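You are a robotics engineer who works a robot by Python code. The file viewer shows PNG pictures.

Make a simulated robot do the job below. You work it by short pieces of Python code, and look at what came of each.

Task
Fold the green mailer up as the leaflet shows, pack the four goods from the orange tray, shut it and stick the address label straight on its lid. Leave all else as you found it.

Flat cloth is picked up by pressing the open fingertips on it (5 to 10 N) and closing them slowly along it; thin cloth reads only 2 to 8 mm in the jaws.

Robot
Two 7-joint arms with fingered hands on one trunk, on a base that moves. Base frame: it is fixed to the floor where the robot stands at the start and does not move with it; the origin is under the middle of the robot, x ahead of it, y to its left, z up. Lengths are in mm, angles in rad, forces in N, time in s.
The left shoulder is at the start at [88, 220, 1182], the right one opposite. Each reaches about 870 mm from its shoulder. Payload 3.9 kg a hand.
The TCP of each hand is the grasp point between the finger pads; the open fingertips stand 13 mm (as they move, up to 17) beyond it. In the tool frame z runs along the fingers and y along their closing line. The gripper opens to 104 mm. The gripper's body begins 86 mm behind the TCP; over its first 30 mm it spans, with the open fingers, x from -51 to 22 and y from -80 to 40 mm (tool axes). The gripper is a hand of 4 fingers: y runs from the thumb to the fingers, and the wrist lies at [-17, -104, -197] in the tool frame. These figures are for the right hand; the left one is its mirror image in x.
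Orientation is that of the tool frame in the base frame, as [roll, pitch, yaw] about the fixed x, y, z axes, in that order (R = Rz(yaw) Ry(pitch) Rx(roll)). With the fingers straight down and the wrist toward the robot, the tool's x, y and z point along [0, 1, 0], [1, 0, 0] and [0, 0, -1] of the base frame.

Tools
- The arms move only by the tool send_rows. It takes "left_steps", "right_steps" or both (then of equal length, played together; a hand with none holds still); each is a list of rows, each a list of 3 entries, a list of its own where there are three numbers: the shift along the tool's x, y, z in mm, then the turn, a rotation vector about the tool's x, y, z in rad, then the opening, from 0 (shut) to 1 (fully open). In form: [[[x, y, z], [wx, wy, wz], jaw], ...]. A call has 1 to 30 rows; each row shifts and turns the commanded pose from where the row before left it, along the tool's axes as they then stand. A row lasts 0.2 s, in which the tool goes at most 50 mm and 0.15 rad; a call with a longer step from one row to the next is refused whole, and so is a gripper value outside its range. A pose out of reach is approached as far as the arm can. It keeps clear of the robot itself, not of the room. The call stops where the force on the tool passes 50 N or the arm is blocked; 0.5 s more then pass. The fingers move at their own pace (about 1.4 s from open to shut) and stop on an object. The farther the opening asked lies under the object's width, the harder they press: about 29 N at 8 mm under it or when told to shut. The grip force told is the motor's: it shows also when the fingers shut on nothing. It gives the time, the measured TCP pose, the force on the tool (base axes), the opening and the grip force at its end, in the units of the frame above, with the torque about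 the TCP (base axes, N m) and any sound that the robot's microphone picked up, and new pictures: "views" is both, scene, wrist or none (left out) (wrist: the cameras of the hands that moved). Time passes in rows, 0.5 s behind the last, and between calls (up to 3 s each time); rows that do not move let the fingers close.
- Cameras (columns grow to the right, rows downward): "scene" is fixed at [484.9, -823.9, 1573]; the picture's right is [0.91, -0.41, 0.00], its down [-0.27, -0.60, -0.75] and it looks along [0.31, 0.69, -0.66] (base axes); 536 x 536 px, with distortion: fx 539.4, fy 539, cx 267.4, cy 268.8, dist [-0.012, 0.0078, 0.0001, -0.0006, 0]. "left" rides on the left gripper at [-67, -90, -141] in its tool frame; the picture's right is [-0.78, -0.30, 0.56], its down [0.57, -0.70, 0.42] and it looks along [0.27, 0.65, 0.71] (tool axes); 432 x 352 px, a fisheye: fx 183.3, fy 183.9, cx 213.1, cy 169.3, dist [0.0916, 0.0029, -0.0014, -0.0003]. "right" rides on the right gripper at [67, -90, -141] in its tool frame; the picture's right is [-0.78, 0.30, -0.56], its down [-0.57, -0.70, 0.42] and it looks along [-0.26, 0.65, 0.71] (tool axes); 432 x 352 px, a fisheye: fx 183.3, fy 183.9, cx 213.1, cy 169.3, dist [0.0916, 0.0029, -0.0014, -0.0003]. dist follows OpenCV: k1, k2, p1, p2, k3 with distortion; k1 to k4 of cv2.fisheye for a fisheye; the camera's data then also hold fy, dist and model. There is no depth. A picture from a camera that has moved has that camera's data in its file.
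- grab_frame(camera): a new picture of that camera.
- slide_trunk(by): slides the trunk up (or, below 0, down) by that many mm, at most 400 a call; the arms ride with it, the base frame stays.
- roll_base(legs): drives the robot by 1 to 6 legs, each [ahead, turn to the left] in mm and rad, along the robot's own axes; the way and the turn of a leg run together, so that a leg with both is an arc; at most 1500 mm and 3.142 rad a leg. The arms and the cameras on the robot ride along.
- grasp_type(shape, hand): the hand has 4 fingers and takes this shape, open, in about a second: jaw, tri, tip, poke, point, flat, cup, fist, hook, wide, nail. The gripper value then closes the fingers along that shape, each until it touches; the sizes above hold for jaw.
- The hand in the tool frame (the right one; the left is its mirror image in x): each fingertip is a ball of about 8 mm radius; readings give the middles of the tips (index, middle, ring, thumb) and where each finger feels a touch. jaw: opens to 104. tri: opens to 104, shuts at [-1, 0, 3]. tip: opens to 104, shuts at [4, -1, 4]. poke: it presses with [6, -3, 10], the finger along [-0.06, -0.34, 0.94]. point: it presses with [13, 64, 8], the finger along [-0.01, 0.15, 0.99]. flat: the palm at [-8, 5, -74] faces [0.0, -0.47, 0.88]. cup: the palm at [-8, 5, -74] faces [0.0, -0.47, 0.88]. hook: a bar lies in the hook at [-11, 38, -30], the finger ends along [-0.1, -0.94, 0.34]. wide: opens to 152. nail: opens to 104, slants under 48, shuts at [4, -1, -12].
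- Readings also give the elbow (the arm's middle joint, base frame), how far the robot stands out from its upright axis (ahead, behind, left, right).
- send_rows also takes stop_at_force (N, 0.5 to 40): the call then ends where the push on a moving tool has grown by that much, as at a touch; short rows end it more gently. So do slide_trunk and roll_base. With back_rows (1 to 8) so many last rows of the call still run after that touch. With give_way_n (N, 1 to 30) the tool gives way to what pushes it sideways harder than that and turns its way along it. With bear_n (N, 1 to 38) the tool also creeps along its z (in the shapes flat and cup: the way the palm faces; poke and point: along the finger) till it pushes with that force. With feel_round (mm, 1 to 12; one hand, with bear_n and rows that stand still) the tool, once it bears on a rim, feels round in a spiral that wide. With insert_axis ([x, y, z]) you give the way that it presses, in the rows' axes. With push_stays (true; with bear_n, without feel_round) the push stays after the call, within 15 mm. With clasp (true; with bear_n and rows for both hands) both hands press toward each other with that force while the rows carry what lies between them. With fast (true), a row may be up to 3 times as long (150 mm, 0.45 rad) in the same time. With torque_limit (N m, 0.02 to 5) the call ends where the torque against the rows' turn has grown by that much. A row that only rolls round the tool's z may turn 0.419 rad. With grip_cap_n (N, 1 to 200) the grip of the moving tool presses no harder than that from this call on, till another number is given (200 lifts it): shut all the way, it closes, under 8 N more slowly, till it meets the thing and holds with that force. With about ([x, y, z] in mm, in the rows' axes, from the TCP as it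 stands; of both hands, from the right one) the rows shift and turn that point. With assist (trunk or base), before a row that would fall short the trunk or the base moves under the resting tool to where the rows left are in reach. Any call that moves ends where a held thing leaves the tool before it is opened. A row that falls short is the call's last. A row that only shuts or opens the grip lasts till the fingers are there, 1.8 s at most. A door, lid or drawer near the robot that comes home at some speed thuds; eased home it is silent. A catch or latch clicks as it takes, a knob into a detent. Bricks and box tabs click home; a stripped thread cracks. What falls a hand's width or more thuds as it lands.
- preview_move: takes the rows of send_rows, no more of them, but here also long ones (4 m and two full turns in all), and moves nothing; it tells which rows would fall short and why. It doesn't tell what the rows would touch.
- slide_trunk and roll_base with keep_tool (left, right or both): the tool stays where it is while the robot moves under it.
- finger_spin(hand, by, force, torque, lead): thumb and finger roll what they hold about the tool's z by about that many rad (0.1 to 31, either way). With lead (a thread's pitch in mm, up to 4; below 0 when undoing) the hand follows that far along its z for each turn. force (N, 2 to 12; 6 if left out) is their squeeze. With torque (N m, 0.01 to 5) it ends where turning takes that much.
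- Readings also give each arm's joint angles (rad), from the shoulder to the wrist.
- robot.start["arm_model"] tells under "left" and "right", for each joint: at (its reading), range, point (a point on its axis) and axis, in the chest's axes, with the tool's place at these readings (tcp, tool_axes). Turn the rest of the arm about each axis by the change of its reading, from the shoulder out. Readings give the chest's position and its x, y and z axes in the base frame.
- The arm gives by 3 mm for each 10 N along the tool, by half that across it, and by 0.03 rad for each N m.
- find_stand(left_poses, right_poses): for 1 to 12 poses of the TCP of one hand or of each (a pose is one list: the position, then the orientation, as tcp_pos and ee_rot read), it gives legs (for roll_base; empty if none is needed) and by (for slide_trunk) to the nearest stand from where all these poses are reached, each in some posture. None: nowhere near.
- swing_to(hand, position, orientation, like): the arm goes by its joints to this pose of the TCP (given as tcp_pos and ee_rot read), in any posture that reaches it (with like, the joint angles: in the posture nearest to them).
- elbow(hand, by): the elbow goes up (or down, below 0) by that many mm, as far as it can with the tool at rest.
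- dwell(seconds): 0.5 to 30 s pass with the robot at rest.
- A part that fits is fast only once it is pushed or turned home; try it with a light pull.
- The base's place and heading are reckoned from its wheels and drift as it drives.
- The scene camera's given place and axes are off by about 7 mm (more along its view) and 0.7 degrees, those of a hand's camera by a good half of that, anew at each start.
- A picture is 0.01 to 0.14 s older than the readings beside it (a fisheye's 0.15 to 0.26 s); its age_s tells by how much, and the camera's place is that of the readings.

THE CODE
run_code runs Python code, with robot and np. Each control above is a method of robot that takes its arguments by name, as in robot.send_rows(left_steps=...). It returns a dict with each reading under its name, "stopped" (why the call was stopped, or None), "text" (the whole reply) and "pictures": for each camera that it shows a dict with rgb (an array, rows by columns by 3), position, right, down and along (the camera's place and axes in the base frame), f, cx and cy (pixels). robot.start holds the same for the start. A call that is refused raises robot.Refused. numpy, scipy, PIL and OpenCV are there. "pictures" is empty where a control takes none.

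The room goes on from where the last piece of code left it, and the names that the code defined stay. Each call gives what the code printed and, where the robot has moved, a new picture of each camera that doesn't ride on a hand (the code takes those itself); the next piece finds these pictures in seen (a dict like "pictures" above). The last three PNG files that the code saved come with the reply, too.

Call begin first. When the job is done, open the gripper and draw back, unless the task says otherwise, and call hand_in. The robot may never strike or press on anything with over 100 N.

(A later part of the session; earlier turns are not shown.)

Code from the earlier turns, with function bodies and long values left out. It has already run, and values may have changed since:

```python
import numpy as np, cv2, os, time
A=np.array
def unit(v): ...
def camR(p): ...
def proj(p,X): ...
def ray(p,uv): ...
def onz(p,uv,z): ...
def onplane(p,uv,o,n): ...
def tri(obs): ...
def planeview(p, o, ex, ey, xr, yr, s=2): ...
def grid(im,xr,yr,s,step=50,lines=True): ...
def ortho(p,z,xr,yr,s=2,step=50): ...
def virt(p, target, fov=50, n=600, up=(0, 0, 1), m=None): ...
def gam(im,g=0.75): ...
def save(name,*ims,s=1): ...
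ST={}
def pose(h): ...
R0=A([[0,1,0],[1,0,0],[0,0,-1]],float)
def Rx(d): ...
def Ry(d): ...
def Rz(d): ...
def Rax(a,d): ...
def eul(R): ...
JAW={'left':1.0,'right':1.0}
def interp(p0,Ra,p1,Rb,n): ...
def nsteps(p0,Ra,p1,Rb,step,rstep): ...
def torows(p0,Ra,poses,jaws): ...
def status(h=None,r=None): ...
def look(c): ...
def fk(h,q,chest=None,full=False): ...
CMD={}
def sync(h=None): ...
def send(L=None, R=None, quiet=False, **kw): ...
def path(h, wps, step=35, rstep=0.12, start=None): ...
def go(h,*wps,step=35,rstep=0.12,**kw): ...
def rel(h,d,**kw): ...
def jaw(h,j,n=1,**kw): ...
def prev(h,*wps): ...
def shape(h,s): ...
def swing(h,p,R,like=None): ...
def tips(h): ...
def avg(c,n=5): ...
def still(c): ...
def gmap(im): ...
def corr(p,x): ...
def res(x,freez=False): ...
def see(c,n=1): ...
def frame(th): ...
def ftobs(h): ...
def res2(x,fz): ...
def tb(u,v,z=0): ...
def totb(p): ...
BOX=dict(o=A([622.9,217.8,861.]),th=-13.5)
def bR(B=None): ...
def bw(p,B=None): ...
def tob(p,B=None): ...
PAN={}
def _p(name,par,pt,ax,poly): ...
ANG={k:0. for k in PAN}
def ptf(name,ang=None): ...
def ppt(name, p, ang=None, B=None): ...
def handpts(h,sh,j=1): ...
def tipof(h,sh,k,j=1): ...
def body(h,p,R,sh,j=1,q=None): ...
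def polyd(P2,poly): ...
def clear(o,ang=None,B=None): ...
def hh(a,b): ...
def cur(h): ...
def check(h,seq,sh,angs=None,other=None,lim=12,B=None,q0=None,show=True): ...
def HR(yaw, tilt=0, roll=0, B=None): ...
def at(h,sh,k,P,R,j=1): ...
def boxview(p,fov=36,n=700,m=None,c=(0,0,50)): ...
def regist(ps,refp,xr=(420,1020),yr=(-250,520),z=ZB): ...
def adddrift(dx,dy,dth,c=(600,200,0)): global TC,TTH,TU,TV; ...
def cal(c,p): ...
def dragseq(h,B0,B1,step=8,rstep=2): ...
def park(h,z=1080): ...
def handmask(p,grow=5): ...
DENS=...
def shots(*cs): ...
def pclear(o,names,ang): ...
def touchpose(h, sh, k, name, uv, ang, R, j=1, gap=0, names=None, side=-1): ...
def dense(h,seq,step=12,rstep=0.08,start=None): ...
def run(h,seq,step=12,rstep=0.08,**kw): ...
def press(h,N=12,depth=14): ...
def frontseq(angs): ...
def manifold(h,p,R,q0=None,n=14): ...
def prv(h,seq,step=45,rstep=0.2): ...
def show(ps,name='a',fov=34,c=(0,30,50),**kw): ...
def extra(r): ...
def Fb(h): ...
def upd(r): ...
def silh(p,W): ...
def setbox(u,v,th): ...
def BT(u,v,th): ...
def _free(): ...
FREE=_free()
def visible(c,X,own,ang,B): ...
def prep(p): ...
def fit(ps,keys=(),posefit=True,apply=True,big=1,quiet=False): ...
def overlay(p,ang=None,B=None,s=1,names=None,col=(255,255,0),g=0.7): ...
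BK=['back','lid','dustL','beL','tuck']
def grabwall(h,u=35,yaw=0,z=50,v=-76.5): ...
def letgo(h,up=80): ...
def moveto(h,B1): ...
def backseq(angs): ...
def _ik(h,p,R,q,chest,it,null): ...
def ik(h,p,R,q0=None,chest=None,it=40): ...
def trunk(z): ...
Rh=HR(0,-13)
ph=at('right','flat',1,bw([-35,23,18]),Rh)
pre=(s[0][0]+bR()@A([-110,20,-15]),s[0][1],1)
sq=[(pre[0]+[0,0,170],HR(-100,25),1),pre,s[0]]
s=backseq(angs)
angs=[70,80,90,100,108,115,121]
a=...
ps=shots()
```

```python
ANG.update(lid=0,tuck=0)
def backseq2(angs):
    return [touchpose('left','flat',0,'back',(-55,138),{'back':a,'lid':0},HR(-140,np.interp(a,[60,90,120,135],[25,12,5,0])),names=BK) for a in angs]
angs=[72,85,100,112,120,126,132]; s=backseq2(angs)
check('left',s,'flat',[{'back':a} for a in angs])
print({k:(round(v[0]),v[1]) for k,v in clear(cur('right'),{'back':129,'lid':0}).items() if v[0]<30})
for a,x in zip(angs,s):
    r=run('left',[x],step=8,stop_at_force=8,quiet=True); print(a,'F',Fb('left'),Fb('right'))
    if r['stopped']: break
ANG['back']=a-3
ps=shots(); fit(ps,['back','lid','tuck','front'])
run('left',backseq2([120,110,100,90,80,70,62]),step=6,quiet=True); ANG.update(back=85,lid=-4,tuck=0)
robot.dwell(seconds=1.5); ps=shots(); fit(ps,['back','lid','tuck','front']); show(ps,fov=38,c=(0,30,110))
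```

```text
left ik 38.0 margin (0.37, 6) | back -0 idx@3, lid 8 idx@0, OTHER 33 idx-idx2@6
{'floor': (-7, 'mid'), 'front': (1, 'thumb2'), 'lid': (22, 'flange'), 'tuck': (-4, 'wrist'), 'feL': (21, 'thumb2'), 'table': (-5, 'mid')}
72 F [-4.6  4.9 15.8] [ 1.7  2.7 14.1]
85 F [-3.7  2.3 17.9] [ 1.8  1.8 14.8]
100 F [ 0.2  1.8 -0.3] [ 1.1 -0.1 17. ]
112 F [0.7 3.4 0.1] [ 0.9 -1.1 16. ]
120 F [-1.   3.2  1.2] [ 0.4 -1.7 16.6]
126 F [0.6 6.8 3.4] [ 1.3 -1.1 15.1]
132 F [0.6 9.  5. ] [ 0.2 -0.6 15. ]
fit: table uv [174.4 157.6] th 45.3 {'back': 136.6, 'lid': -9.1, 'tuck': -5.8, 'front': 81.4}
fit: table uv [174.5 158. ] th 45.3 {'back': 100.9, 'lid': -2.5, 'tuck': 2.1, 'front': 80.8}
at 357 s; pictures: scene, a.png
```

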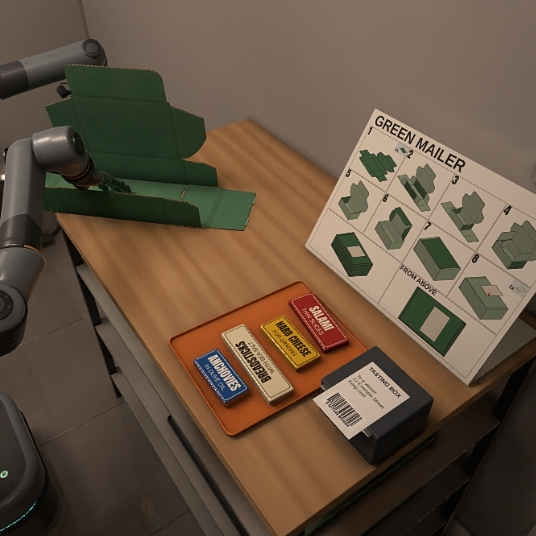

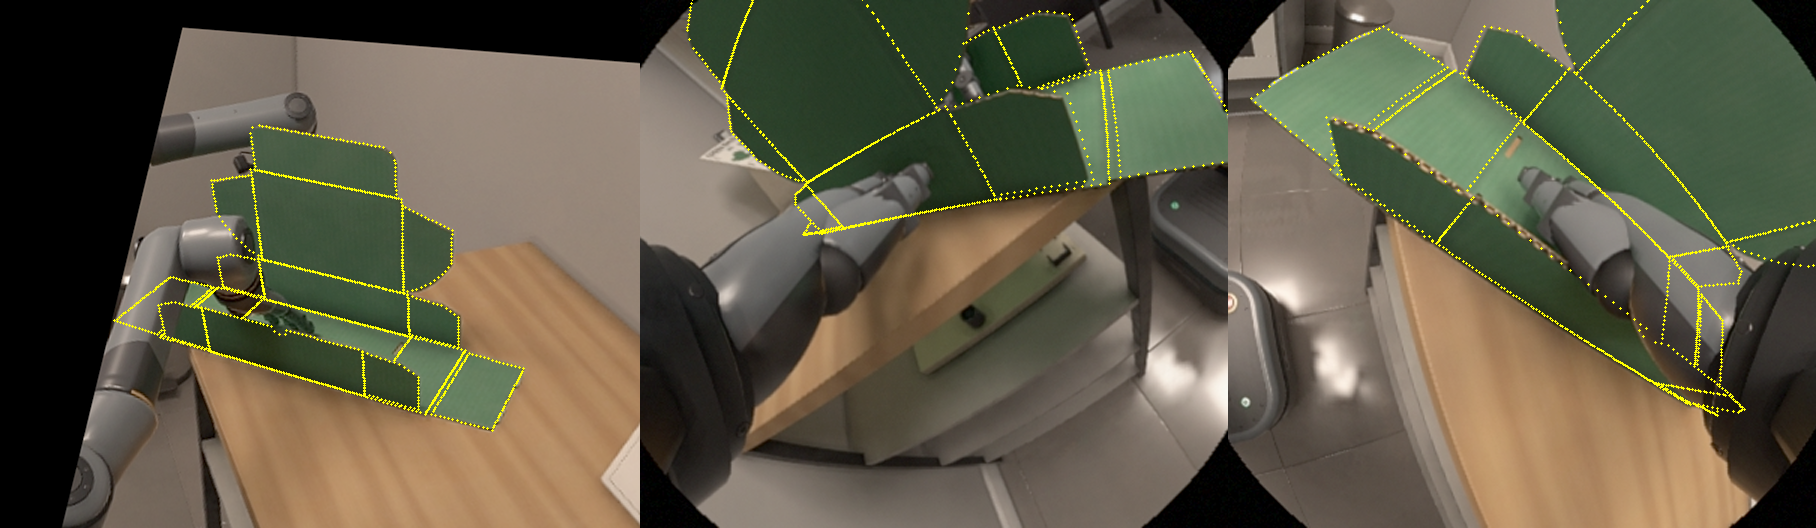

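```python
status()
Rl=HR(-60,10)
def lidback(angs): return [touchpose('left','flat',2,'lid',(-100,255),{'back':a,'lid':l},Rl,names=['lid','dustL','tuck'],side=1) for a,l in angs]
angs=[(108,0),(100,-3),(92,-8),(84,-13),(76,-18),(68,-23)]; s=lidback(angs)
p0,Rc=CMD['left']
sq=[(p0+bR()@A([-150,20,30]),HR(-115,10),1),(at('left','flat',2,bw([-260,20,190]),Rl),Rl,1),s[0]]
check('left',dense('left',sq,20),'flat',lim=25); check('left',s,'flat',[{'back':a,'lid':l} for a,l in angs],lim=25); prv('left',sq+s[1:])
```

```text
L [626.5 428.7 868.6] F [-0.3  0.3 -0.5] open 95.9 grip 0.1 q [1.33, 0.4, -0.38, 0.38, 1.5, -1.63, -1.51]
R [527.  193.3 865.8] F [-0.2  0.3 17.1] open 95.9 grip 0.1 q [0.83, 0.78, -0.78, 1.98, 1.01, -1.4, 0.35]
left ik 110.8 margin (0.03, 2) | dustL 10 idx@14, back 16 idx@0, OTHER 37 thumb-flange@30
left ik 0.3 margin (0.05, 2) | lid -0 ring@4, dustL 2 ring@0, OTHER 37 thumb-flange@0
  preview 20 ['left hand would fall short: row 9, 10, 11 (row 9: joint 4 at its end (1 is at the shoulder); short by 26.0 mm and 0.087 rad; another posture of the arm reaches the last pose; with assist the robot looks for a place from which the ']
at 357 s; pictures: scene
```

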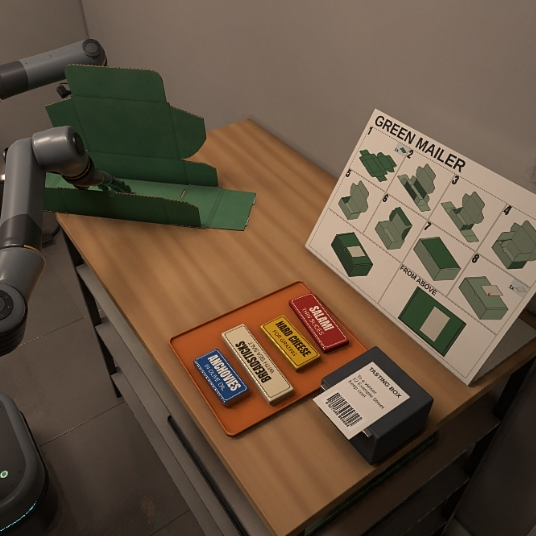

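```python
Rl=HR(-80,20)
def lidback(angs): return [touchpose('left','flat',2,'lid',(-98,235),{'back':a,'lid':l},Rl,names=['lid','dustL','tuck'],side=1) for a,l in angs]
angs=[(108,0),(100,-3),(92,-8),(84,-13),(76,-18),(68,-23)]; s=lidback(angs)
sq=[(p0+bR()@A([-150,0,20]),HR(-115,10),1),(at('left','flat',2,bw([-215,50,165]),HR(-95,20)),HR(-95,20),1),(s[0][0]+bR()@A([-70,-5,0]),Rl,1),s[0]]
check('left',dense('left',sq,20),'flat',lim=25); check('left',s,'flat',[{'back':a,'lid':l} for a,l in angs],lim=25)
if prv('left',sq+s[1:]):
    run('left',sq,step=20,quiet=True)
    for a,x in zip(angs[1:5],s[1:5]):
        r=run('left',[x],step=8,quiet=True); print(a,Fb('left'))
    ANG.update(back=a[0],lid=a[1]); ps=shots(); fit(ps,['back','lid','tuck','dustL'])
    run('left',s[3::-1],step=8,quiet=True); ANG.update(back=92,lid=-6); robot.dwell(seconds=1)
    ps=shots(); fit(ps,['back','lid','tuck','dustL']); show(ps,fov=38,c=(0,30,110))
```

```text
left ik 18.5 margin (0.03, 4) | dustL 8 mid@14, back 13 idx@0, lid 23 ring@26, beL 24 idx@3, OTHER 45 idx-palm@26
left ik 0.3 margin (0.1, 2) | lid -0 ring@1, dustL -0 ring2@0, OTHER 45 idx-palm@0
  preview 18 ['left hand would fall short: row 10, 11 (row 10: joint 1, 4 at its end (1 is at the shoulder); short by 21.0 mm and 0.07 rad; another posture of the arm reaches the last pose; with assist the robot looks for a place from which the ']
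at 357 s; pictures: scene
```

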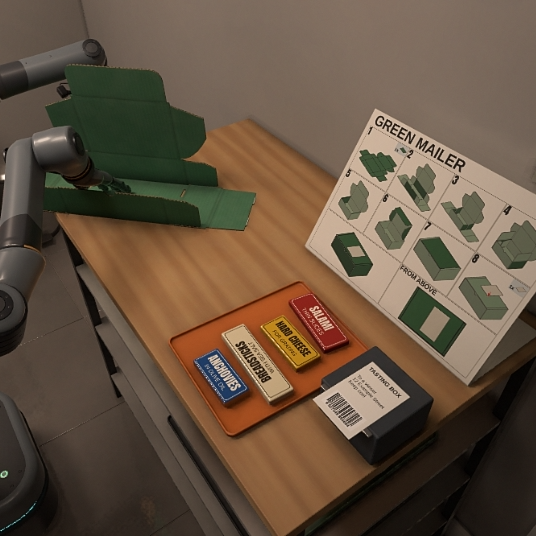

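```python
run('left',sq[:1],step=20,quiet=True)
r=upd(robot.slide_trunk(by=125,keep_tool='both')); sync(); print(r['stopped'],ST['chest position']); status()
sq=sq[1:]
check('left',dense('left',sq,20),'flat',lim=25)
if prv('left',sq+s[1:]):
    run('left',sq,step=20,quiet=True)
    for a,x in zip(angs[1:5],s[1:5]):
        r=run('left',[x],step=8,quiet=True); print(a,Fb('left'),Fb('right'))
    ANG.update(back=a[0],lid=a[1]); ps=shots(); fit(ps,['back','lid','tuck','dustL'])
    run('left',s[3::-1],step=8,quiet=True); ANG.update(back=92,lid=-6); robot.dwell(seconds=1)
    ps=shots(); fit(ps,['back','lid','tuck','dustL']); show(ps,fov=38,c=(0,30,110))
```

```text
None [-29.0, 142.7, 1223.6]
L [501.5 512.6 888.4] F [ 0.  -0.6 -0.4] open 95.9 grip 0.0 q [0.43, 0.82, -0.26, 1.54, 1.56, -1.26, -0.98]
R [527.8 192.1 865.6] F [-1.8 -1.1 17.6] open 95.9 grip 0.2 q [0.68, 0.72, -0.93, 1.83, 0.82, -1.16, 0.3]
left ik 0.6 margin (0.03, 4) | dustL 8 mid@6, lid 23 ring@18, OTHER 46 idx-palm@18
  preview 14 ['every row is in reach']
(100, -3) [-1.   0.1  0.7] [-0.4 -0.4 16.6]
(92, -8) [ 0.2 -0.1 -0.6] [-0.5 -1.6 17.3]
(84, -13) [ 1.5  0.3 -0.2] [-0.5 -1.9 17.7]
(76, -18) [ 0.4  0.1 -0.3] [ 0.4 -0.4 16.7]
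fit: table uv [174.6 159.5] th 45.4 {'back': 74.2, 'lid': -7.8, 'tuck': -2.9, 'dustL': -3.5}
fit: table uv [175.1 159.2] th 45.4 {'back': 84.1, 'lid': -5.8, 'tuck': -3.5, 'dustL': -3.4}
at 377 s; pictures: scene, a.png
```

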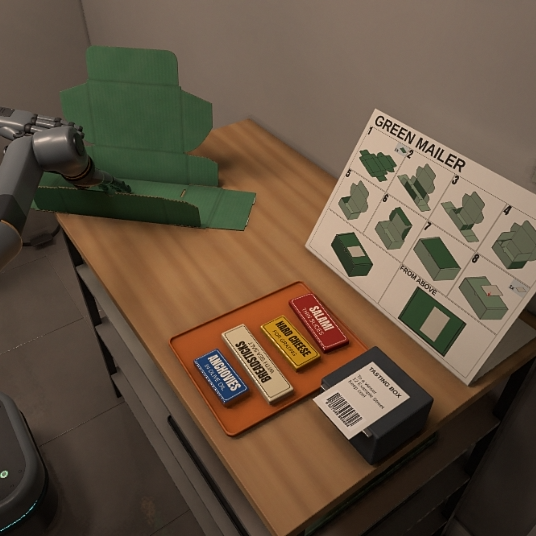

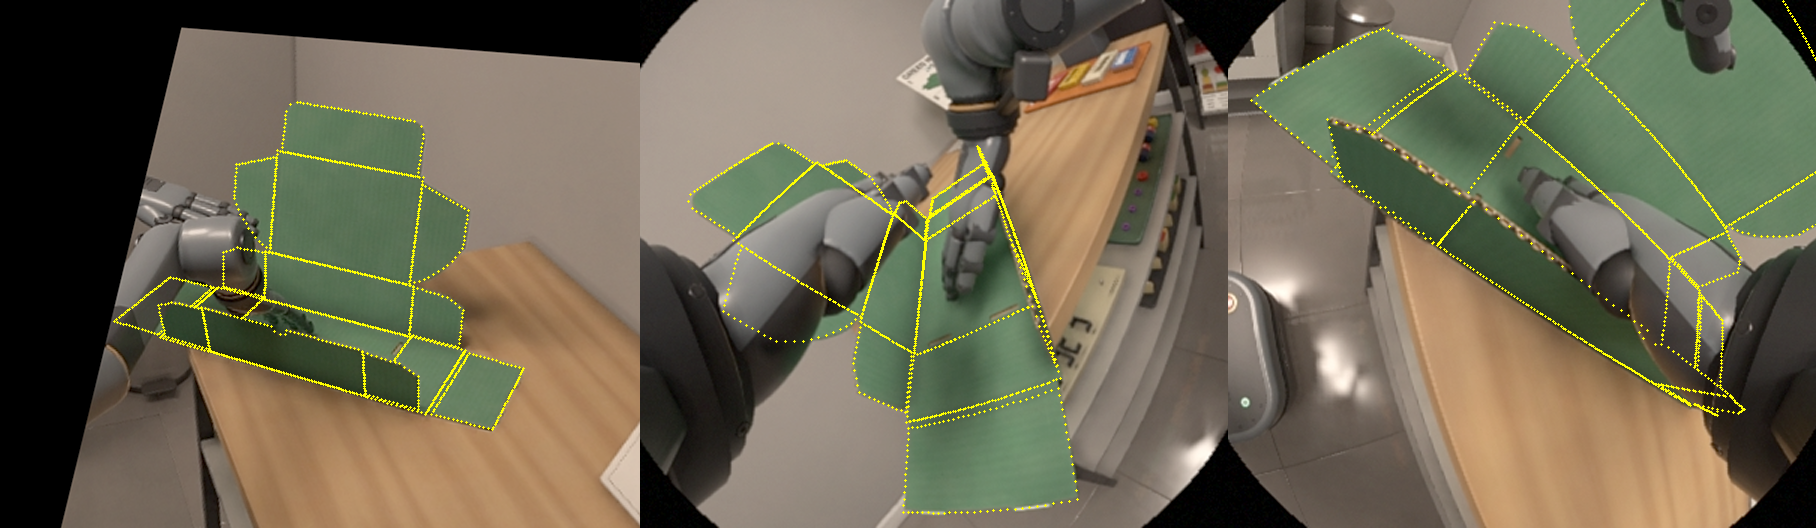

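```python
def press(h,N=12,depth=14):
    r=rel(h,[0,0,-depth],step=2,stop_at_force=3,quiet=True)
    ax=[float(x) for x in CMD[h][1].T@A([0,0,-1.])]
    r=jaw(h,JAW[h],n=8,bear_n=N,push_stays=True,insert_axis=ax,quiet=True); print('  press',h,Fb(h),'tips',np.round(tob(tips(h))).tolist())
rel('left',bR()@A([-90,10,0]),quiet=True)
sync('right'); rel('right',bR()@A([0,8,22]),step=8,quiet=True)
Rh=HR(0,-27); ph=at('right','flat',1,bw([40,15,18]),Rh)
sq=[(ph+[0,0,10],Rh,1),(ph,Rh,1)]; check('right',dense('right',sq),'flat',lim=30)
run('right',sq,quiet=True); press('right',13)
ANG['front']=86; ps=shots(); fit(ps,['front','back','lid']); show(ps,fov=38,c=(0,30,110))
```

```text
right ik 0.0 margin (0.46, 6) | floor 9 mid@8, table 11 mid@8, front 26 thumb2@0, OTHER 97 thumb2-idx@0
  STOP: stopped in row 2 (right hand): the force on the tool changed by as much as was asked; the commanded pose now lies on the row's line, as far along as the tool got
  press right [-0.7 -4.3 12.2] tips [[12.0, 14.0, 15.0], [39.0, 22.0, 6.0], [67.0, 15.0, 14.0], [-13.0, -10.0, 54.0]]
fit: table uv [180.2 164.4] th 45.6 {'front': 81.6, 'back': 87.4, 'lid': -7.8}
at 386 s; pictures: scene, a.png
```

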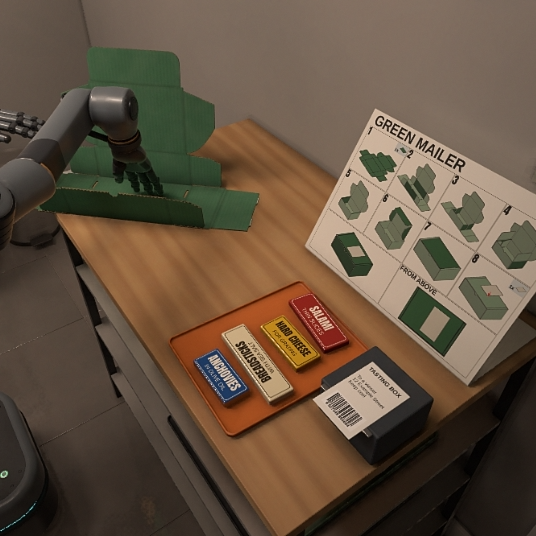

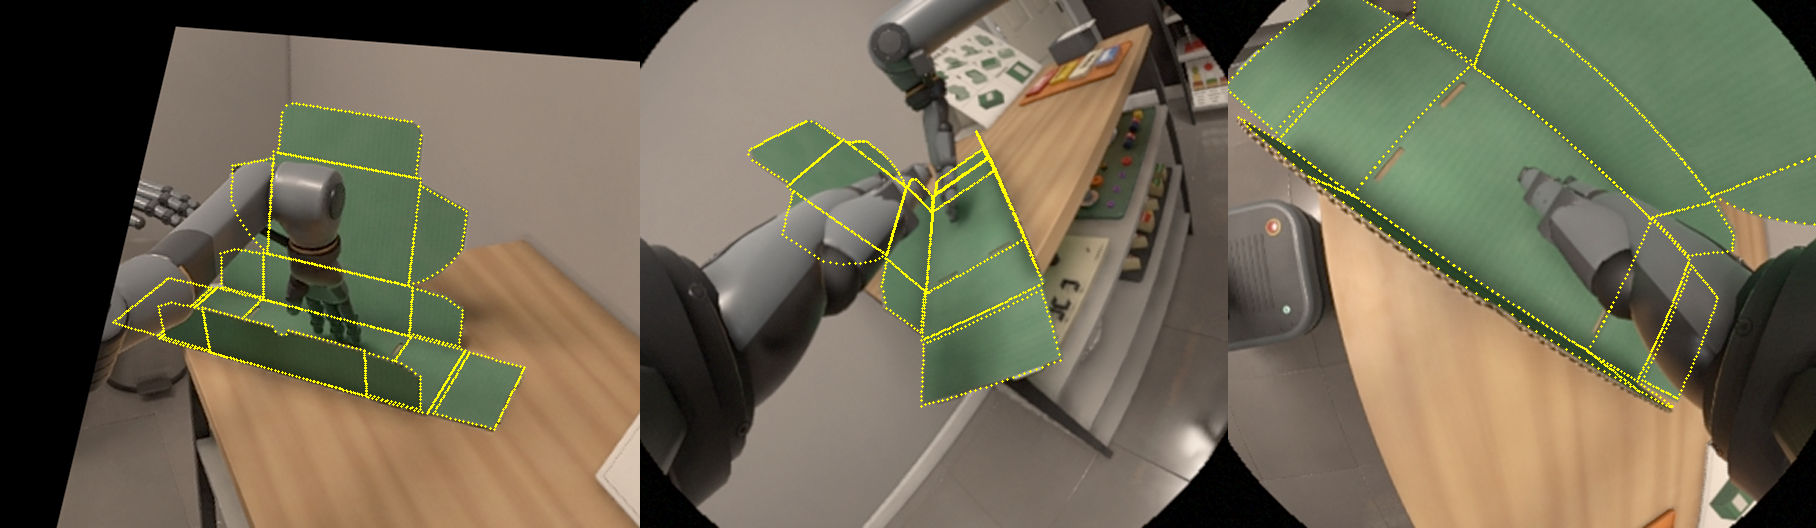

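```python
shape('left','point')
def earseq(h,name,angs,yaws,tilt=20,r=55,z=42):
    su=1 if name[-1]=='R' else -1; sv=-1 if name[0]=='f' else 1
    return [touchpose(h,'point',0,name,(su*(115+r),sv*(76.5+z)),{name:a},HR(-su*-1*np.interp(a,[0,120],yaws),tilt)) for a in angs]
angs=[-12,0,15,30,45,60,75,90,102,112,121]
s=earseq('left','feL',angs,[80,100])
R=s[0][1]; sq=[(s[0][0]+bR()@A([-10,-10,100]),R,1),s[0]]
check('left',dense('left',sq,20),'point',lim=25); check('left',s,'point',[{'feL':a} for a in angs],lim=25); ok=prv('left',sq+s[1:])
```

```text
left ik 17.3 margin (0.03, 4) | feL 14 idx2@10, OTHER 129 idx-cam@4
left ik 0.3 margin (0.17, 4) | feL -0 idx@10, OTHER 59 idx-thumb2@10
  preview 16 ["left hand would fall short: row 1, 2, 3 (row 1: the arm would meet the robot's body; short by 26.0 mm and 0.0 rad; another posture of the arm reaches the last pose; with assist the robot looks for a place from which the rows are i"]
at 386 s; pictures: scene
```

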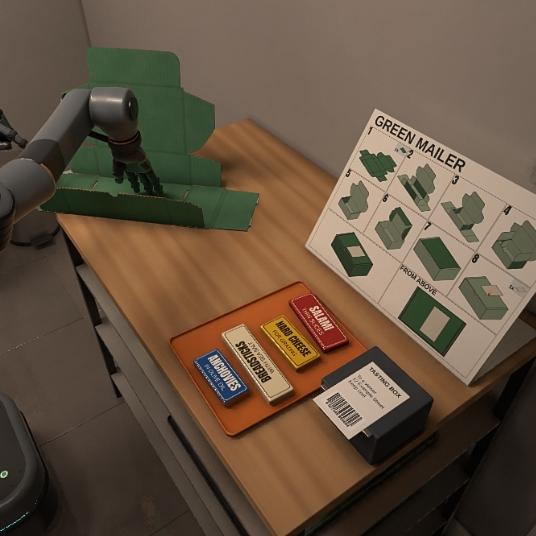

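```python
def W(h,P,yaw,tilt=0,roll=0,sh=None,k=0,j=1):
    sh=sh or ST[h+'_shape']; R=HR(yaw,tilt,roll); return (at(h,sh,k,bw(P),R,j),R,j)
def tipb(h,k=0): return np.round(tob(tips(h)[k])).tolist()
print(tipb('left'),ST['left_joint angles'])
s=earseq('left','feL',angs,[90,100])
sq=[W('left',[-215,0,110],-100,20),W('left',[-212,-40,55],-100,20),W('left',[-208,-108,45],-92,20),s[0]]
check('left',dense('left',sq,20),'point',lim=25); check('left',s,'point',[{'feL':a} for a in angs],lim=25)
if prv('left',sq+s[1:]):
    run('left',sq,step=20,quiet=True); run('left',s[1:],step=6,quiet=True,stop_at_force=8); print(Fb('left')); ANG['feL']=118
    ps=shots(); fit(ps,['feL','front'])
    run('left',earseq('left','feL',[110,95,80,65],[90,100]),step=8,quiet=True); ANG['feL']=90
    ps=shots(); fit(ps,['feL','front']); show(ps,fov=30,c=(0,0,60))
```

```text
[-207.0, -26.0, 122.0] [-0.272, 0.03, -0.225, 2.51, 0.382, -1.328, -0.377]
left ik 0.6 margin (0.03, 4) | feL 11 mid2@15, OTHER 154 idx-thumb2@15
left ik 0.3 margin (0.17, 4) | feL -0 idx@10, OTHER 59 idx-thumb2@10
  preview 17 ['every row is in reach']
[-1.   0.6  1.2]
fit: table uv [180.8 163. ] th 45.7 {'feL': 123.4, 'front': 89.2}
fit: table uv [179.5 165.2] th 45.9 {'feL': 97.5, 'front': 86.9}
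at 400 s; pictures: scene, a.png
```

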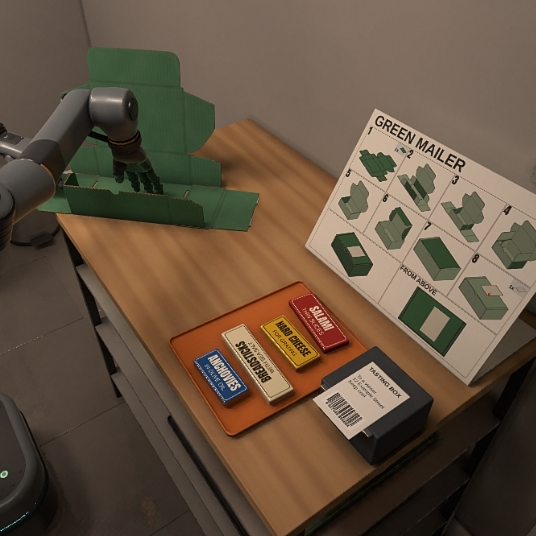

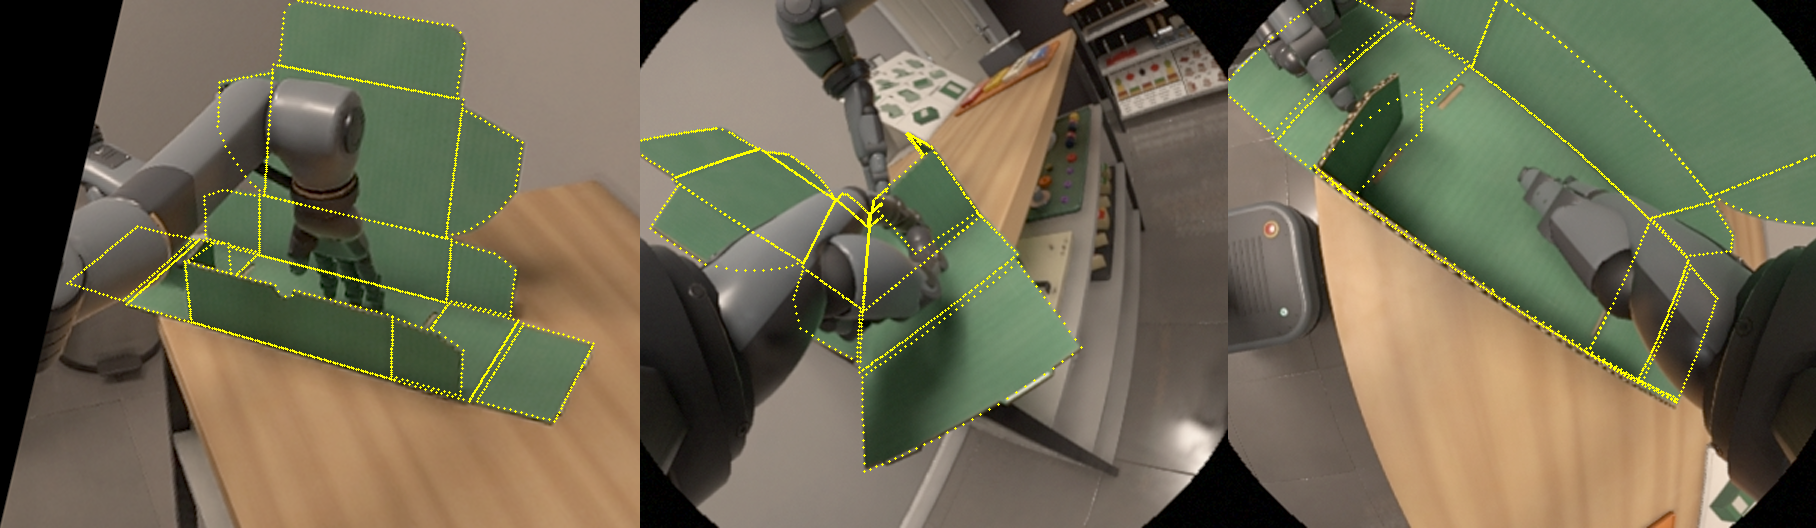

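```python
def scan(ps,key,lo,hi,step=3,quiet=False):
    own=np.concatenate([[n]*len(FREE[n]) for n in FREE]); best=[]
    for a_ in np.arange(lo,hi+.1,step):
        a={key:a_}; T={n:ptf(n,a) for n in PAN}; Wp=[bw(DENS[n]@T[n][0].T+T[n][1]) for n in PAN]; E=np.vstack([bw(FREE[n]@T[n][0].T+T[n][1]) for n in FREE]); c=0
        for p in ps:
            w=(np.linalg.norm(p['position']-BOX['o'])/p['f'])**2/9*(0.4 if p['model']=='radial' else 1)
            m=silh(p,Wp); c-=w*cv2.mean(p['w3'],m)[0]*cv2.countNonZero(m)
            uv=proj(p,E[visible(p['position'],E,own,a,None)]).astype(np.float32)
            if len(uv): c-=25*cv2.remap(p['rid'],uv[None,:,0],uv[None,:,1],cv2.INTER_LINEAR).sum()
        best.append((c,a_))
    ANG[key]=min(best)[1]
    if not quiet: print('scan',key,ANG[key])
scan(ps,'feL',50,120); fit(ps,['feL','front'])
save('a',overlay(virt(ps[2],bw([-115,-20,40]),70,600,500)))
```

```text
scan feL 83.0
fit: table uv [179.5 165.2] th 45.9 {'feL': 83.0, 'front': 86.9}
Traceback (most recent call last):
  File "code48", line 15, in <module>
    save('a',overlay(virt(ps[2],bw([-115,-20,40]),70,600,500)))
                     ~~~~^^^^^^^^^^^^^^^^^^^^^^^^^^^^^^^^^^^^
ValueError: At least one array has zero dimension
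at 400 s; pictures: none, as the robot has not moved
```

```python
save('a',overlay(virt(ps[2],bw([-115,-20,40]),60,500,m=420)),overlay(virt(ps[0],bw([-115,-20,40]),14,500,m=420)))
```

```text
at 400 s; pictures: a.png
```

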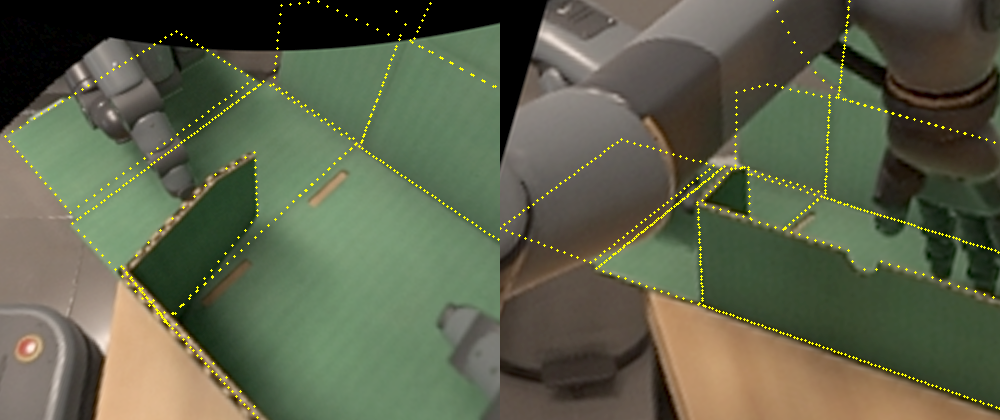

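```python
s=earseq('left','feL',[80,95,110,120,131],[90,105]); check('left',s,'point',[{'feL':a} for a in [80,95,110,120,131]],lim=15)
run('left',s,step=6,quiet=True); run('left',earseq('left','feL',[120,105,90,70],[90,100]),step=8,quiet=True)
ps=shots(); scan(ps,'feL',70,110); fit(ps,['feL','front','back','lid'])
angs=[-12,0,15,30,45,60,75,90,102,112,121,129]
s=earseq('left','beL',angs,[118,80])
sq=[W('left',[-212,20,48],-105,20),W('left',[-210,108,48],-118,20),s[0]]
check('left',dense('left',sq,12),'point',lim=25); check('left',s,'point',[{'beL':a} for a in angs],lim=25); prv('left',sq+s[1:])
```

```text
left ik 0.3 margin (0.43, 4) | feL -0 idx@3, OTHER 53 idx-thumb@4
scan feL 88.0
fit: table uv [180.9 163.9] th 45.7 {'feL': 87.3, 'front': 86.4, 'back': 87.9, 'lid': -9.1}
left ik 0.3 margin (0.36, 4) | beL 11 idx@20, feL 24 idx@0, OTHER 114 idx-thumb@0
left ik 0.2 margin (0.46, 4) | beL -0 idx@1, dustL 8 palm@11, feL 15 thumb@11, back 19 ring2@11, OTHER 60 idx-thumb@11
  preview 17 ['every row is in reach']
at 406 s; pictures: scene
```

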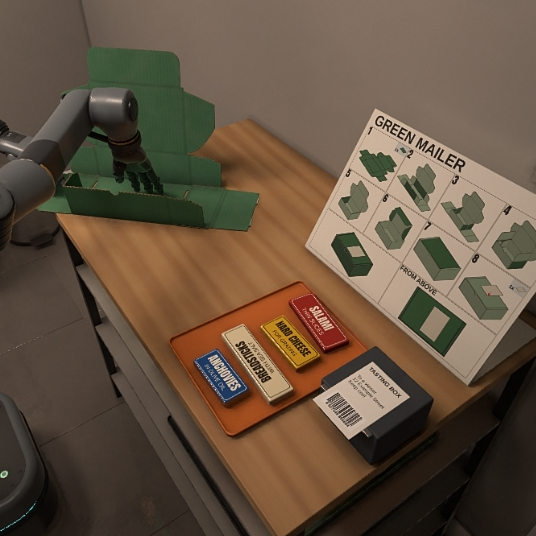

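```python
angs=[-12,0,15,30,45,60,75,90,102,112,121,128,133]
s=earseq('left','beL',angs,[118,84]); check('left',s,'point',[{'beL':a} for a in angs],lim=25)
run('left',sq,step=15,quiet=True); run('left',s[1:],step=6,quiet=True,stop_at_force=8); print(Fb('left')); ANG['beL']=128
ps=shots(); scan(ps,'beL',100,145); fit(ps,['beL','back','lid'],False)
run('left',earseq('left','beL',[120,105,90,70],[118,84]),step=8,quiet=True); rel('left',bR()@A([-50,0,15]),quiet=True)
ps=shots(); scan(ps,'beL',70,110); fit(ps,['beL','feL','front','back','lid']); show(ps,fov=30,c=(0,0,60))
```

```text
left ik 0.2 margin (0.48, 4) | beL -0 idx@12, dustL 1 palm@12, back 11 ring2@12, feL 18 thumb@11, lid 21 ring2@12, OTHER 58 idx-thumb@12
[-4.8 -0.  -2.3]
scan beL 133.0
fit: table uv [180.9 163.9] th 45.7 {'beL': 136.9, 'back': 97.2, 'lid': -7.4}
scan beL 97.0
fit: table uv [183.2 165.8] th 45.6 {'beL': 94.6, 'feL': 99.0, 'front': 86.6, 'back': 96.8, 'lid': -6.7}
at 422 s; pictures: scene, a.png
```

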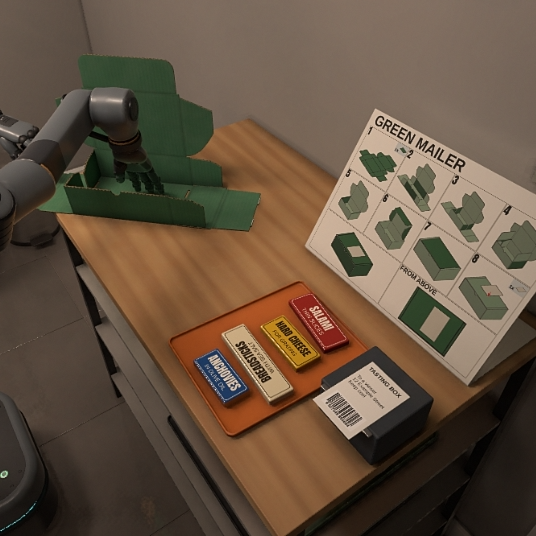

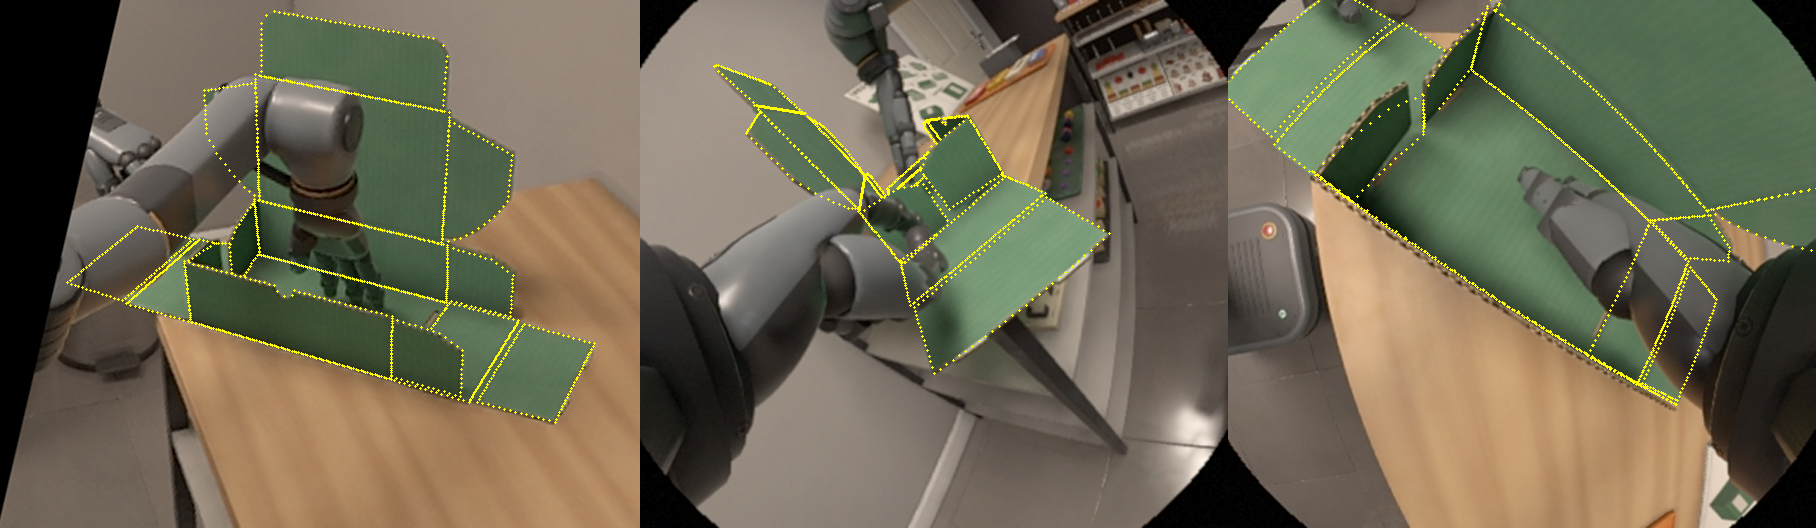

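```python
ANG['feL']=88
save('b',gam(virt(ps[2],bw([-112,20,30]),50,600,m=450)['rgb'],0.6))
go('left',W('left',[-260,60,170],-95,15),quiet=True); go('left',([470,560,1060],Rz(-30)@R0),quiet=True)
sync('right'); rel('right',bR()@A([0,-5,30]),step=10,quiet=True); rel('right',bR()@A([0,-70,90]),step=20,quiet=True)
shape('right','jaw')
ps=shots(); fit(ps,['front','back','lid'])
Rg=HR(0); pg=bw([35,-78,50]); check('right',[(pg+[0,0,65],Rg,.4),(pg,Rg,.4)],'jaw',lim=60)
```

```text
fit: table uv [187.4 161. ] th 45.1 {'front': 87.7, 'back': 95.7, 'lid': -6.2}
right ik 0.0 margin (0.7, 4) | front 14 thumb2@1, floor 37 mid@1, table 39 mid@1, feR 46 ring@1, OTHER 332 palm-idx@0
at 430 s; pictures: scene, b.png
```

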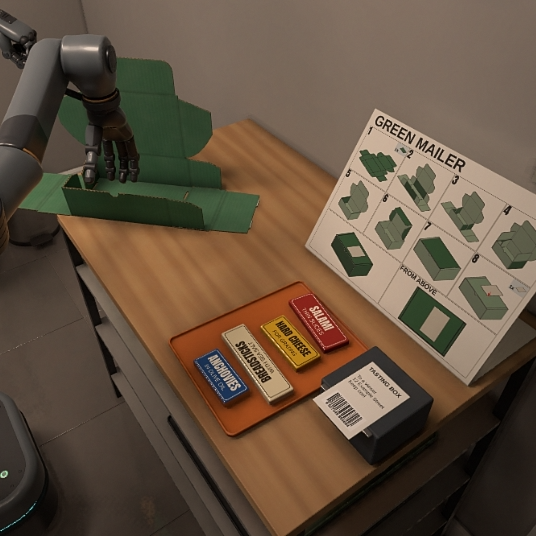

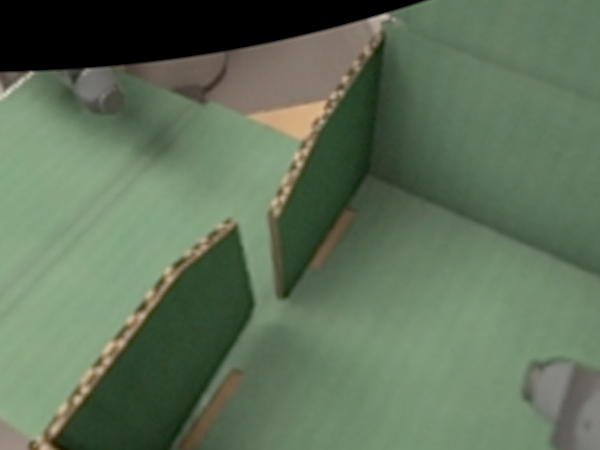

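```python
grabwall('right'); moveto('right',BT(185,150,20)); moveto('right',BT(185,140,-12)); letgo('right')
go('right',([480,-150,1060],Rz(35)@R0),quiet=True)
ps=shots('scene'); fit(ps,['front','back','lid'])
shape('left','jaw'); go('left',(bw([-120,-130,170]),HR(-10)),quiet=True)
grabwall('left',u=-40); moveto('left',BT(175,135,-25)); ps=moveto('left',BT(170,135,-46)); show(ps,fov=36,c=(0,0,80)); status()
```

```text
grip 0.1 18.2
fit: table uv [186.2 144.5] th 21.2 {}
fit: table uv [189.8 141.3] th -13.2 {}
fit: table uv [186.3 140.6] th -13.1 {'front': 96.8, 'back': 93.6, 'lid': -3.1}
  grip 0.3 17.4
fit: table uv [167.5 139.3] th -18.4 {}
fit: table uv [165.4 142.3] th -38.8 {}
L [552.5 312.2 911.8] F [0.5 0.5 0.2] open 0.3 grip 17.5 q [0.69, 0.66, -0.74, 1.75, 0.96, -1.11, -0.01]
R [ 484.5 -146.9 1068.9] F [-0.2 -0.2  1.3] open 28.9 grip 0.0 q [-0.04, 0.89, 0.48, 2.3, 1.23, -1.69, -0.02]
at 474 s; pictures: scene, a.png
```

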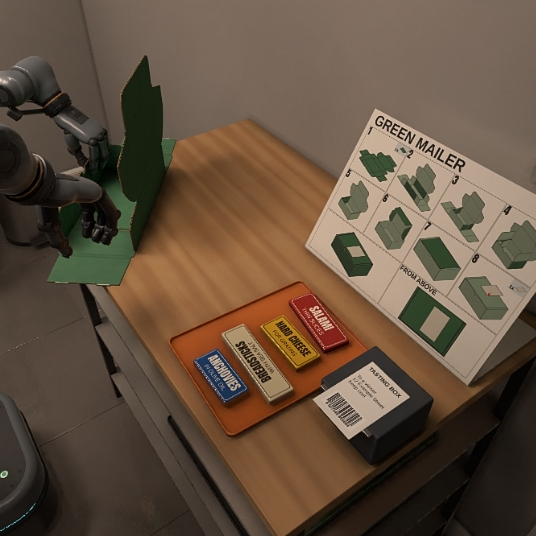

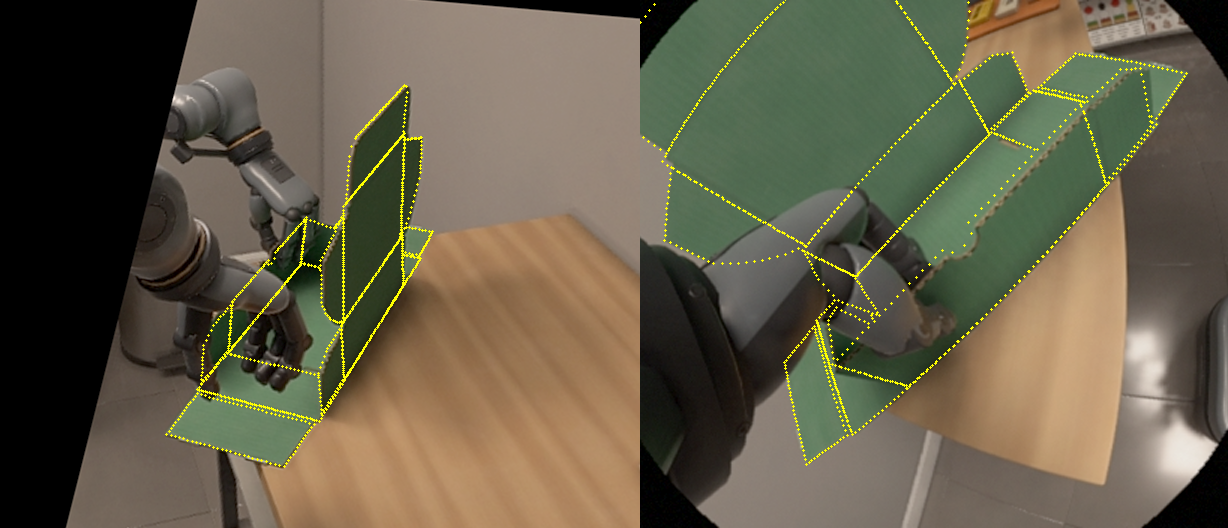

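```python
letgo('left',100); rel('left',bR()@A([0,-50,10]),quiet=True); shape('left','flat'); shape('right','point')
ps=shots(); scan(ps,'front',76,100,2); fit(ps,['front','back','lid'])
def hold(h,u,N=13,tilt=-27,v=15,yaw=0):
    Rh=HR(yaw,tilt); ph=at(h,'flat',1,bw([u,v,19]),Rh)
    sq=[(ph+bR()@A([0,-25,95]),Rh,1),(ph+[0,0,20],Rh,1),(ph,Rh,1)]; check(h,dense(h,sq,20),'flat',lim=20)
    run(h,sq,step=20,quiet=True); press(h,N)
hold('left',-40)
MOVING=['right']
ps=shots(); fit(ps,['front','back','lid'])
angs=[-12,0,15,30,45,60,75,90,102,112,121,127,132]
s=earseq('right','feR',angs,[88,105])
sq=[W('right',[215,0,110],100,20),W('right',[212,-40,55],100,20),W('right',[208,-108,45],90,20),s[0]]
check('right',dense('right',sq,20),'point',lim=25); check('right',s,'point',[{'feR':a} for a in angs],lim=25); prv('right',sq+s[1:])
```

```text
scan front 92.0
fit: table uv [167.8 141.3] th -38.7 {'front': 91.6, 'back': 92.8, 'lid': -3.3}
left ik 0.0 margin (0.27, 6) | floor 10 mid@11, table 12 mid@11, OTHER 328 cam-idx2@11
  press left [-0.7 -6.  13.2] tips [[-12.0, 14.0, 15.0], [-38.0, 23.0, 8.0], [-67.0, 16.0, 15.0], [13.0, -12.0, 53.0]]
fit: table uv [167.5 139.8] th -38.7 {'front': 90.1, 'back': 92.8, 'lid': -3.3}
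right ik 0.1 margin (0.06, 4) | feR 13 mid2@20, OTHER 154 idx-thumb2@20
right ik 0.1 margin (0.12, 4) | feR -0 idx2@0, dustR 18 palm@10, beR 23 ring@9, OTHER 58 idx-thumb@12
  preview 21 ['every row is in reach']
at 487 s; pictures: scene
```

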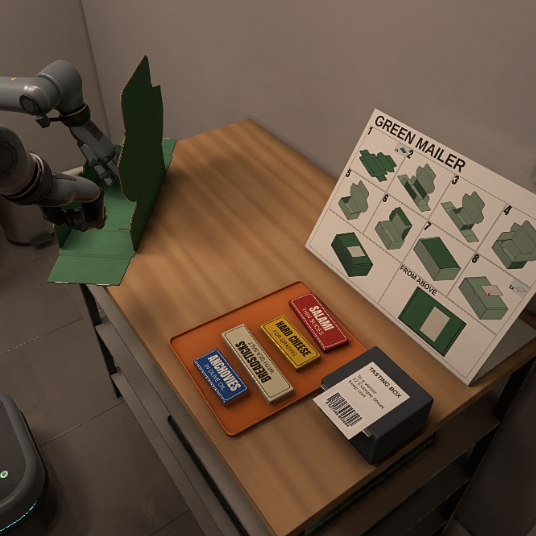

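```python
run('right',sq,step=18,quiet=True); r=run('right',s[1:],step=6,quiet=True,stop_at_force=8); print(Fb('right'),r['stopped'])
run('right',earseq('right','feR',[120,105,90,70],[88,105]),step=8,quiet=True)
ps=shots(); scan(ps,'feR',70,110); fit(ps,['front','back','lid'])
angs=[-12,0,15,30,45,60,75,90,102,112,121,129]
s=earseq('right','beR',angs,[118,86])
sq=[W('right',[212,20,48],105,20),W('right',[210,108,48],118,20),s[0]]
check('right',dense('right',sq,12),'point',lim=25); check('right',s,'point',[{'beR':a} for a in angs],lim=25)
if prv('right',sq+s[1:]):
    run('right',sq,step=15,quiet=True); r=run('right',s[1:],step=6,quiet=True,stop_at_force=8); print(Fb('right'),r['stopped'])
    run('right',earseq('right','beR',[120,105,90,70],[118,86]),step=8,quiet=True); rel('right',bR()@A([50,0,15]),quiet=True)
    ps=shots(); scan(ps,'beR',70,110); scan(ps,'feR',70,110); fit(ps,['front','back','lid']); show(ps,fov=30,c=(0,0,60))
```

```text
[-0.1 -0.  -0.1] None
scan feR 82.0
fit: table uv [168.  141.8] th -38.9 {'front': 88.6, 'back': 89.9, 'lid': 0.6}
right ik 0.2 margin (0.46, 4) | beR 11 idx@20, feR 20 idx@0, OTHER 123 idx-thumb@0
right ik 0.2 margin (0.52, 4) | dustR -8 palm@11, beR -0 idx@6, back 13 ring2@11, feR 14 thumb@10, lid 23 ring2@11, OTHER 68 idx-thumb@11
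  preview 17 ['every row is in reach']
[0.4 0.  0.7] None
scan beR 82.0
scan feR 85.0
fit: table uv [167.7 141.6] th -38.6 {'front': 89.4, 'back': 90.9, 'lid': -2.5}
at 517 s; pictures: scene, a.png
```

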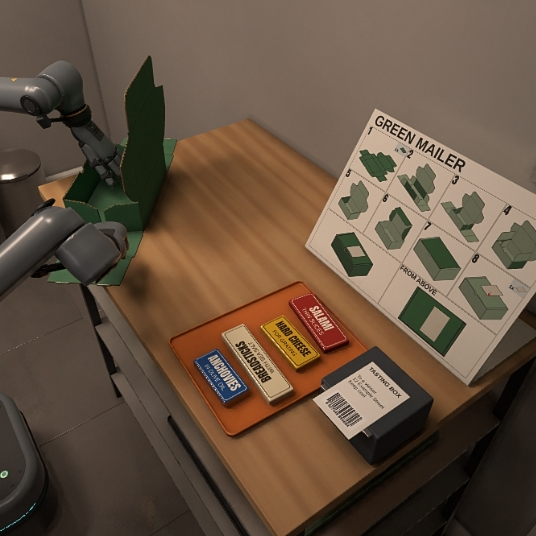

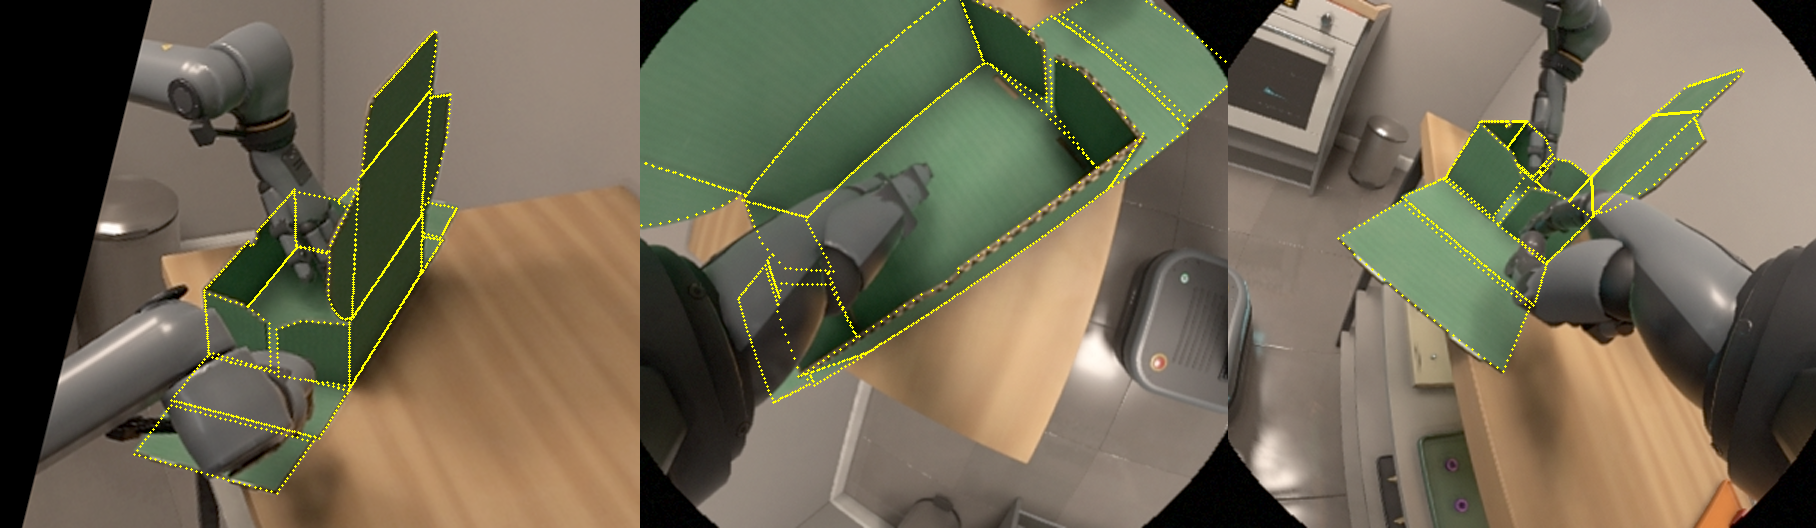

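```python
s=earseq('right','beR',[75,90,105,120,130,136],[118,90],z=36); check('right',s,'point',[{'beR':a} for a in [75,90,105,120,130,136]],lim=15)
run('right',s,step=6,quiet=True); run('right',earseq('right','beR',[120,105,90,70],[118,90]),step=8,quiet=True)
s=earseq('right','feR',[70,90,105,120,130,137],[88,105]); check('right',s,'point',[{'feR':a} for a in [70,90,105,120,130,137]],lim=15)
run('right',s,step=6,quiet=True); run('right',earseq('right','feR',[120,105,90,70],[88,105]),step=8,quiet=True); rel('right',bR()@A([50,0,15]),quiet=True)
ps=shots(); scan(ps,'beR',76,106,2); scan(ps,'feR',76,106,2); fit(ps,['front','back','lid','dustR'])
shape('right','flat')
Rl=HR(75,20)
def lidback(angs): return [touchpose('right','flat',2,'lid',(112,240),{'back':a,'lid':l},Rl,names=['lid','dustR','tuck'],side=1) for a,l in angs]
angs=[(98,0),(90,-3),(84,-6),(78,-8)]; s=lidback(angs)
sq=[(s[0][0]+bR()@A([70,-20,0]),Rl,1),s[0]]
check('right',dense('right',sq,20),'flat',lim=25); prv('right',sq+s[1:])
```

```text
right ik 0.3 margin (0.6, 4) | dustR -12 palm@5, beR -0 idx@4, back 3 ring2@5, OTHER 65 idx-thumb@5
right ik 0.2 margin (0.45, 4) | beR -10 mid2@5, feR -0 idx@4, OTHER 55 idx-thumb2@5
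scan beR 90.0
scan feR 92.0
fit: table uv [167.3 142.2] th -38.8 {'front': 87.2, 'back': 91.2, 'lid': -5.0, 'dustR': -2.6}
right ik 0.8 margin (0.03, 4) | OTHER 92 thumb-cam@9
  preview 8 ['every row is in reach']
at 534 s; pictures: scene
```

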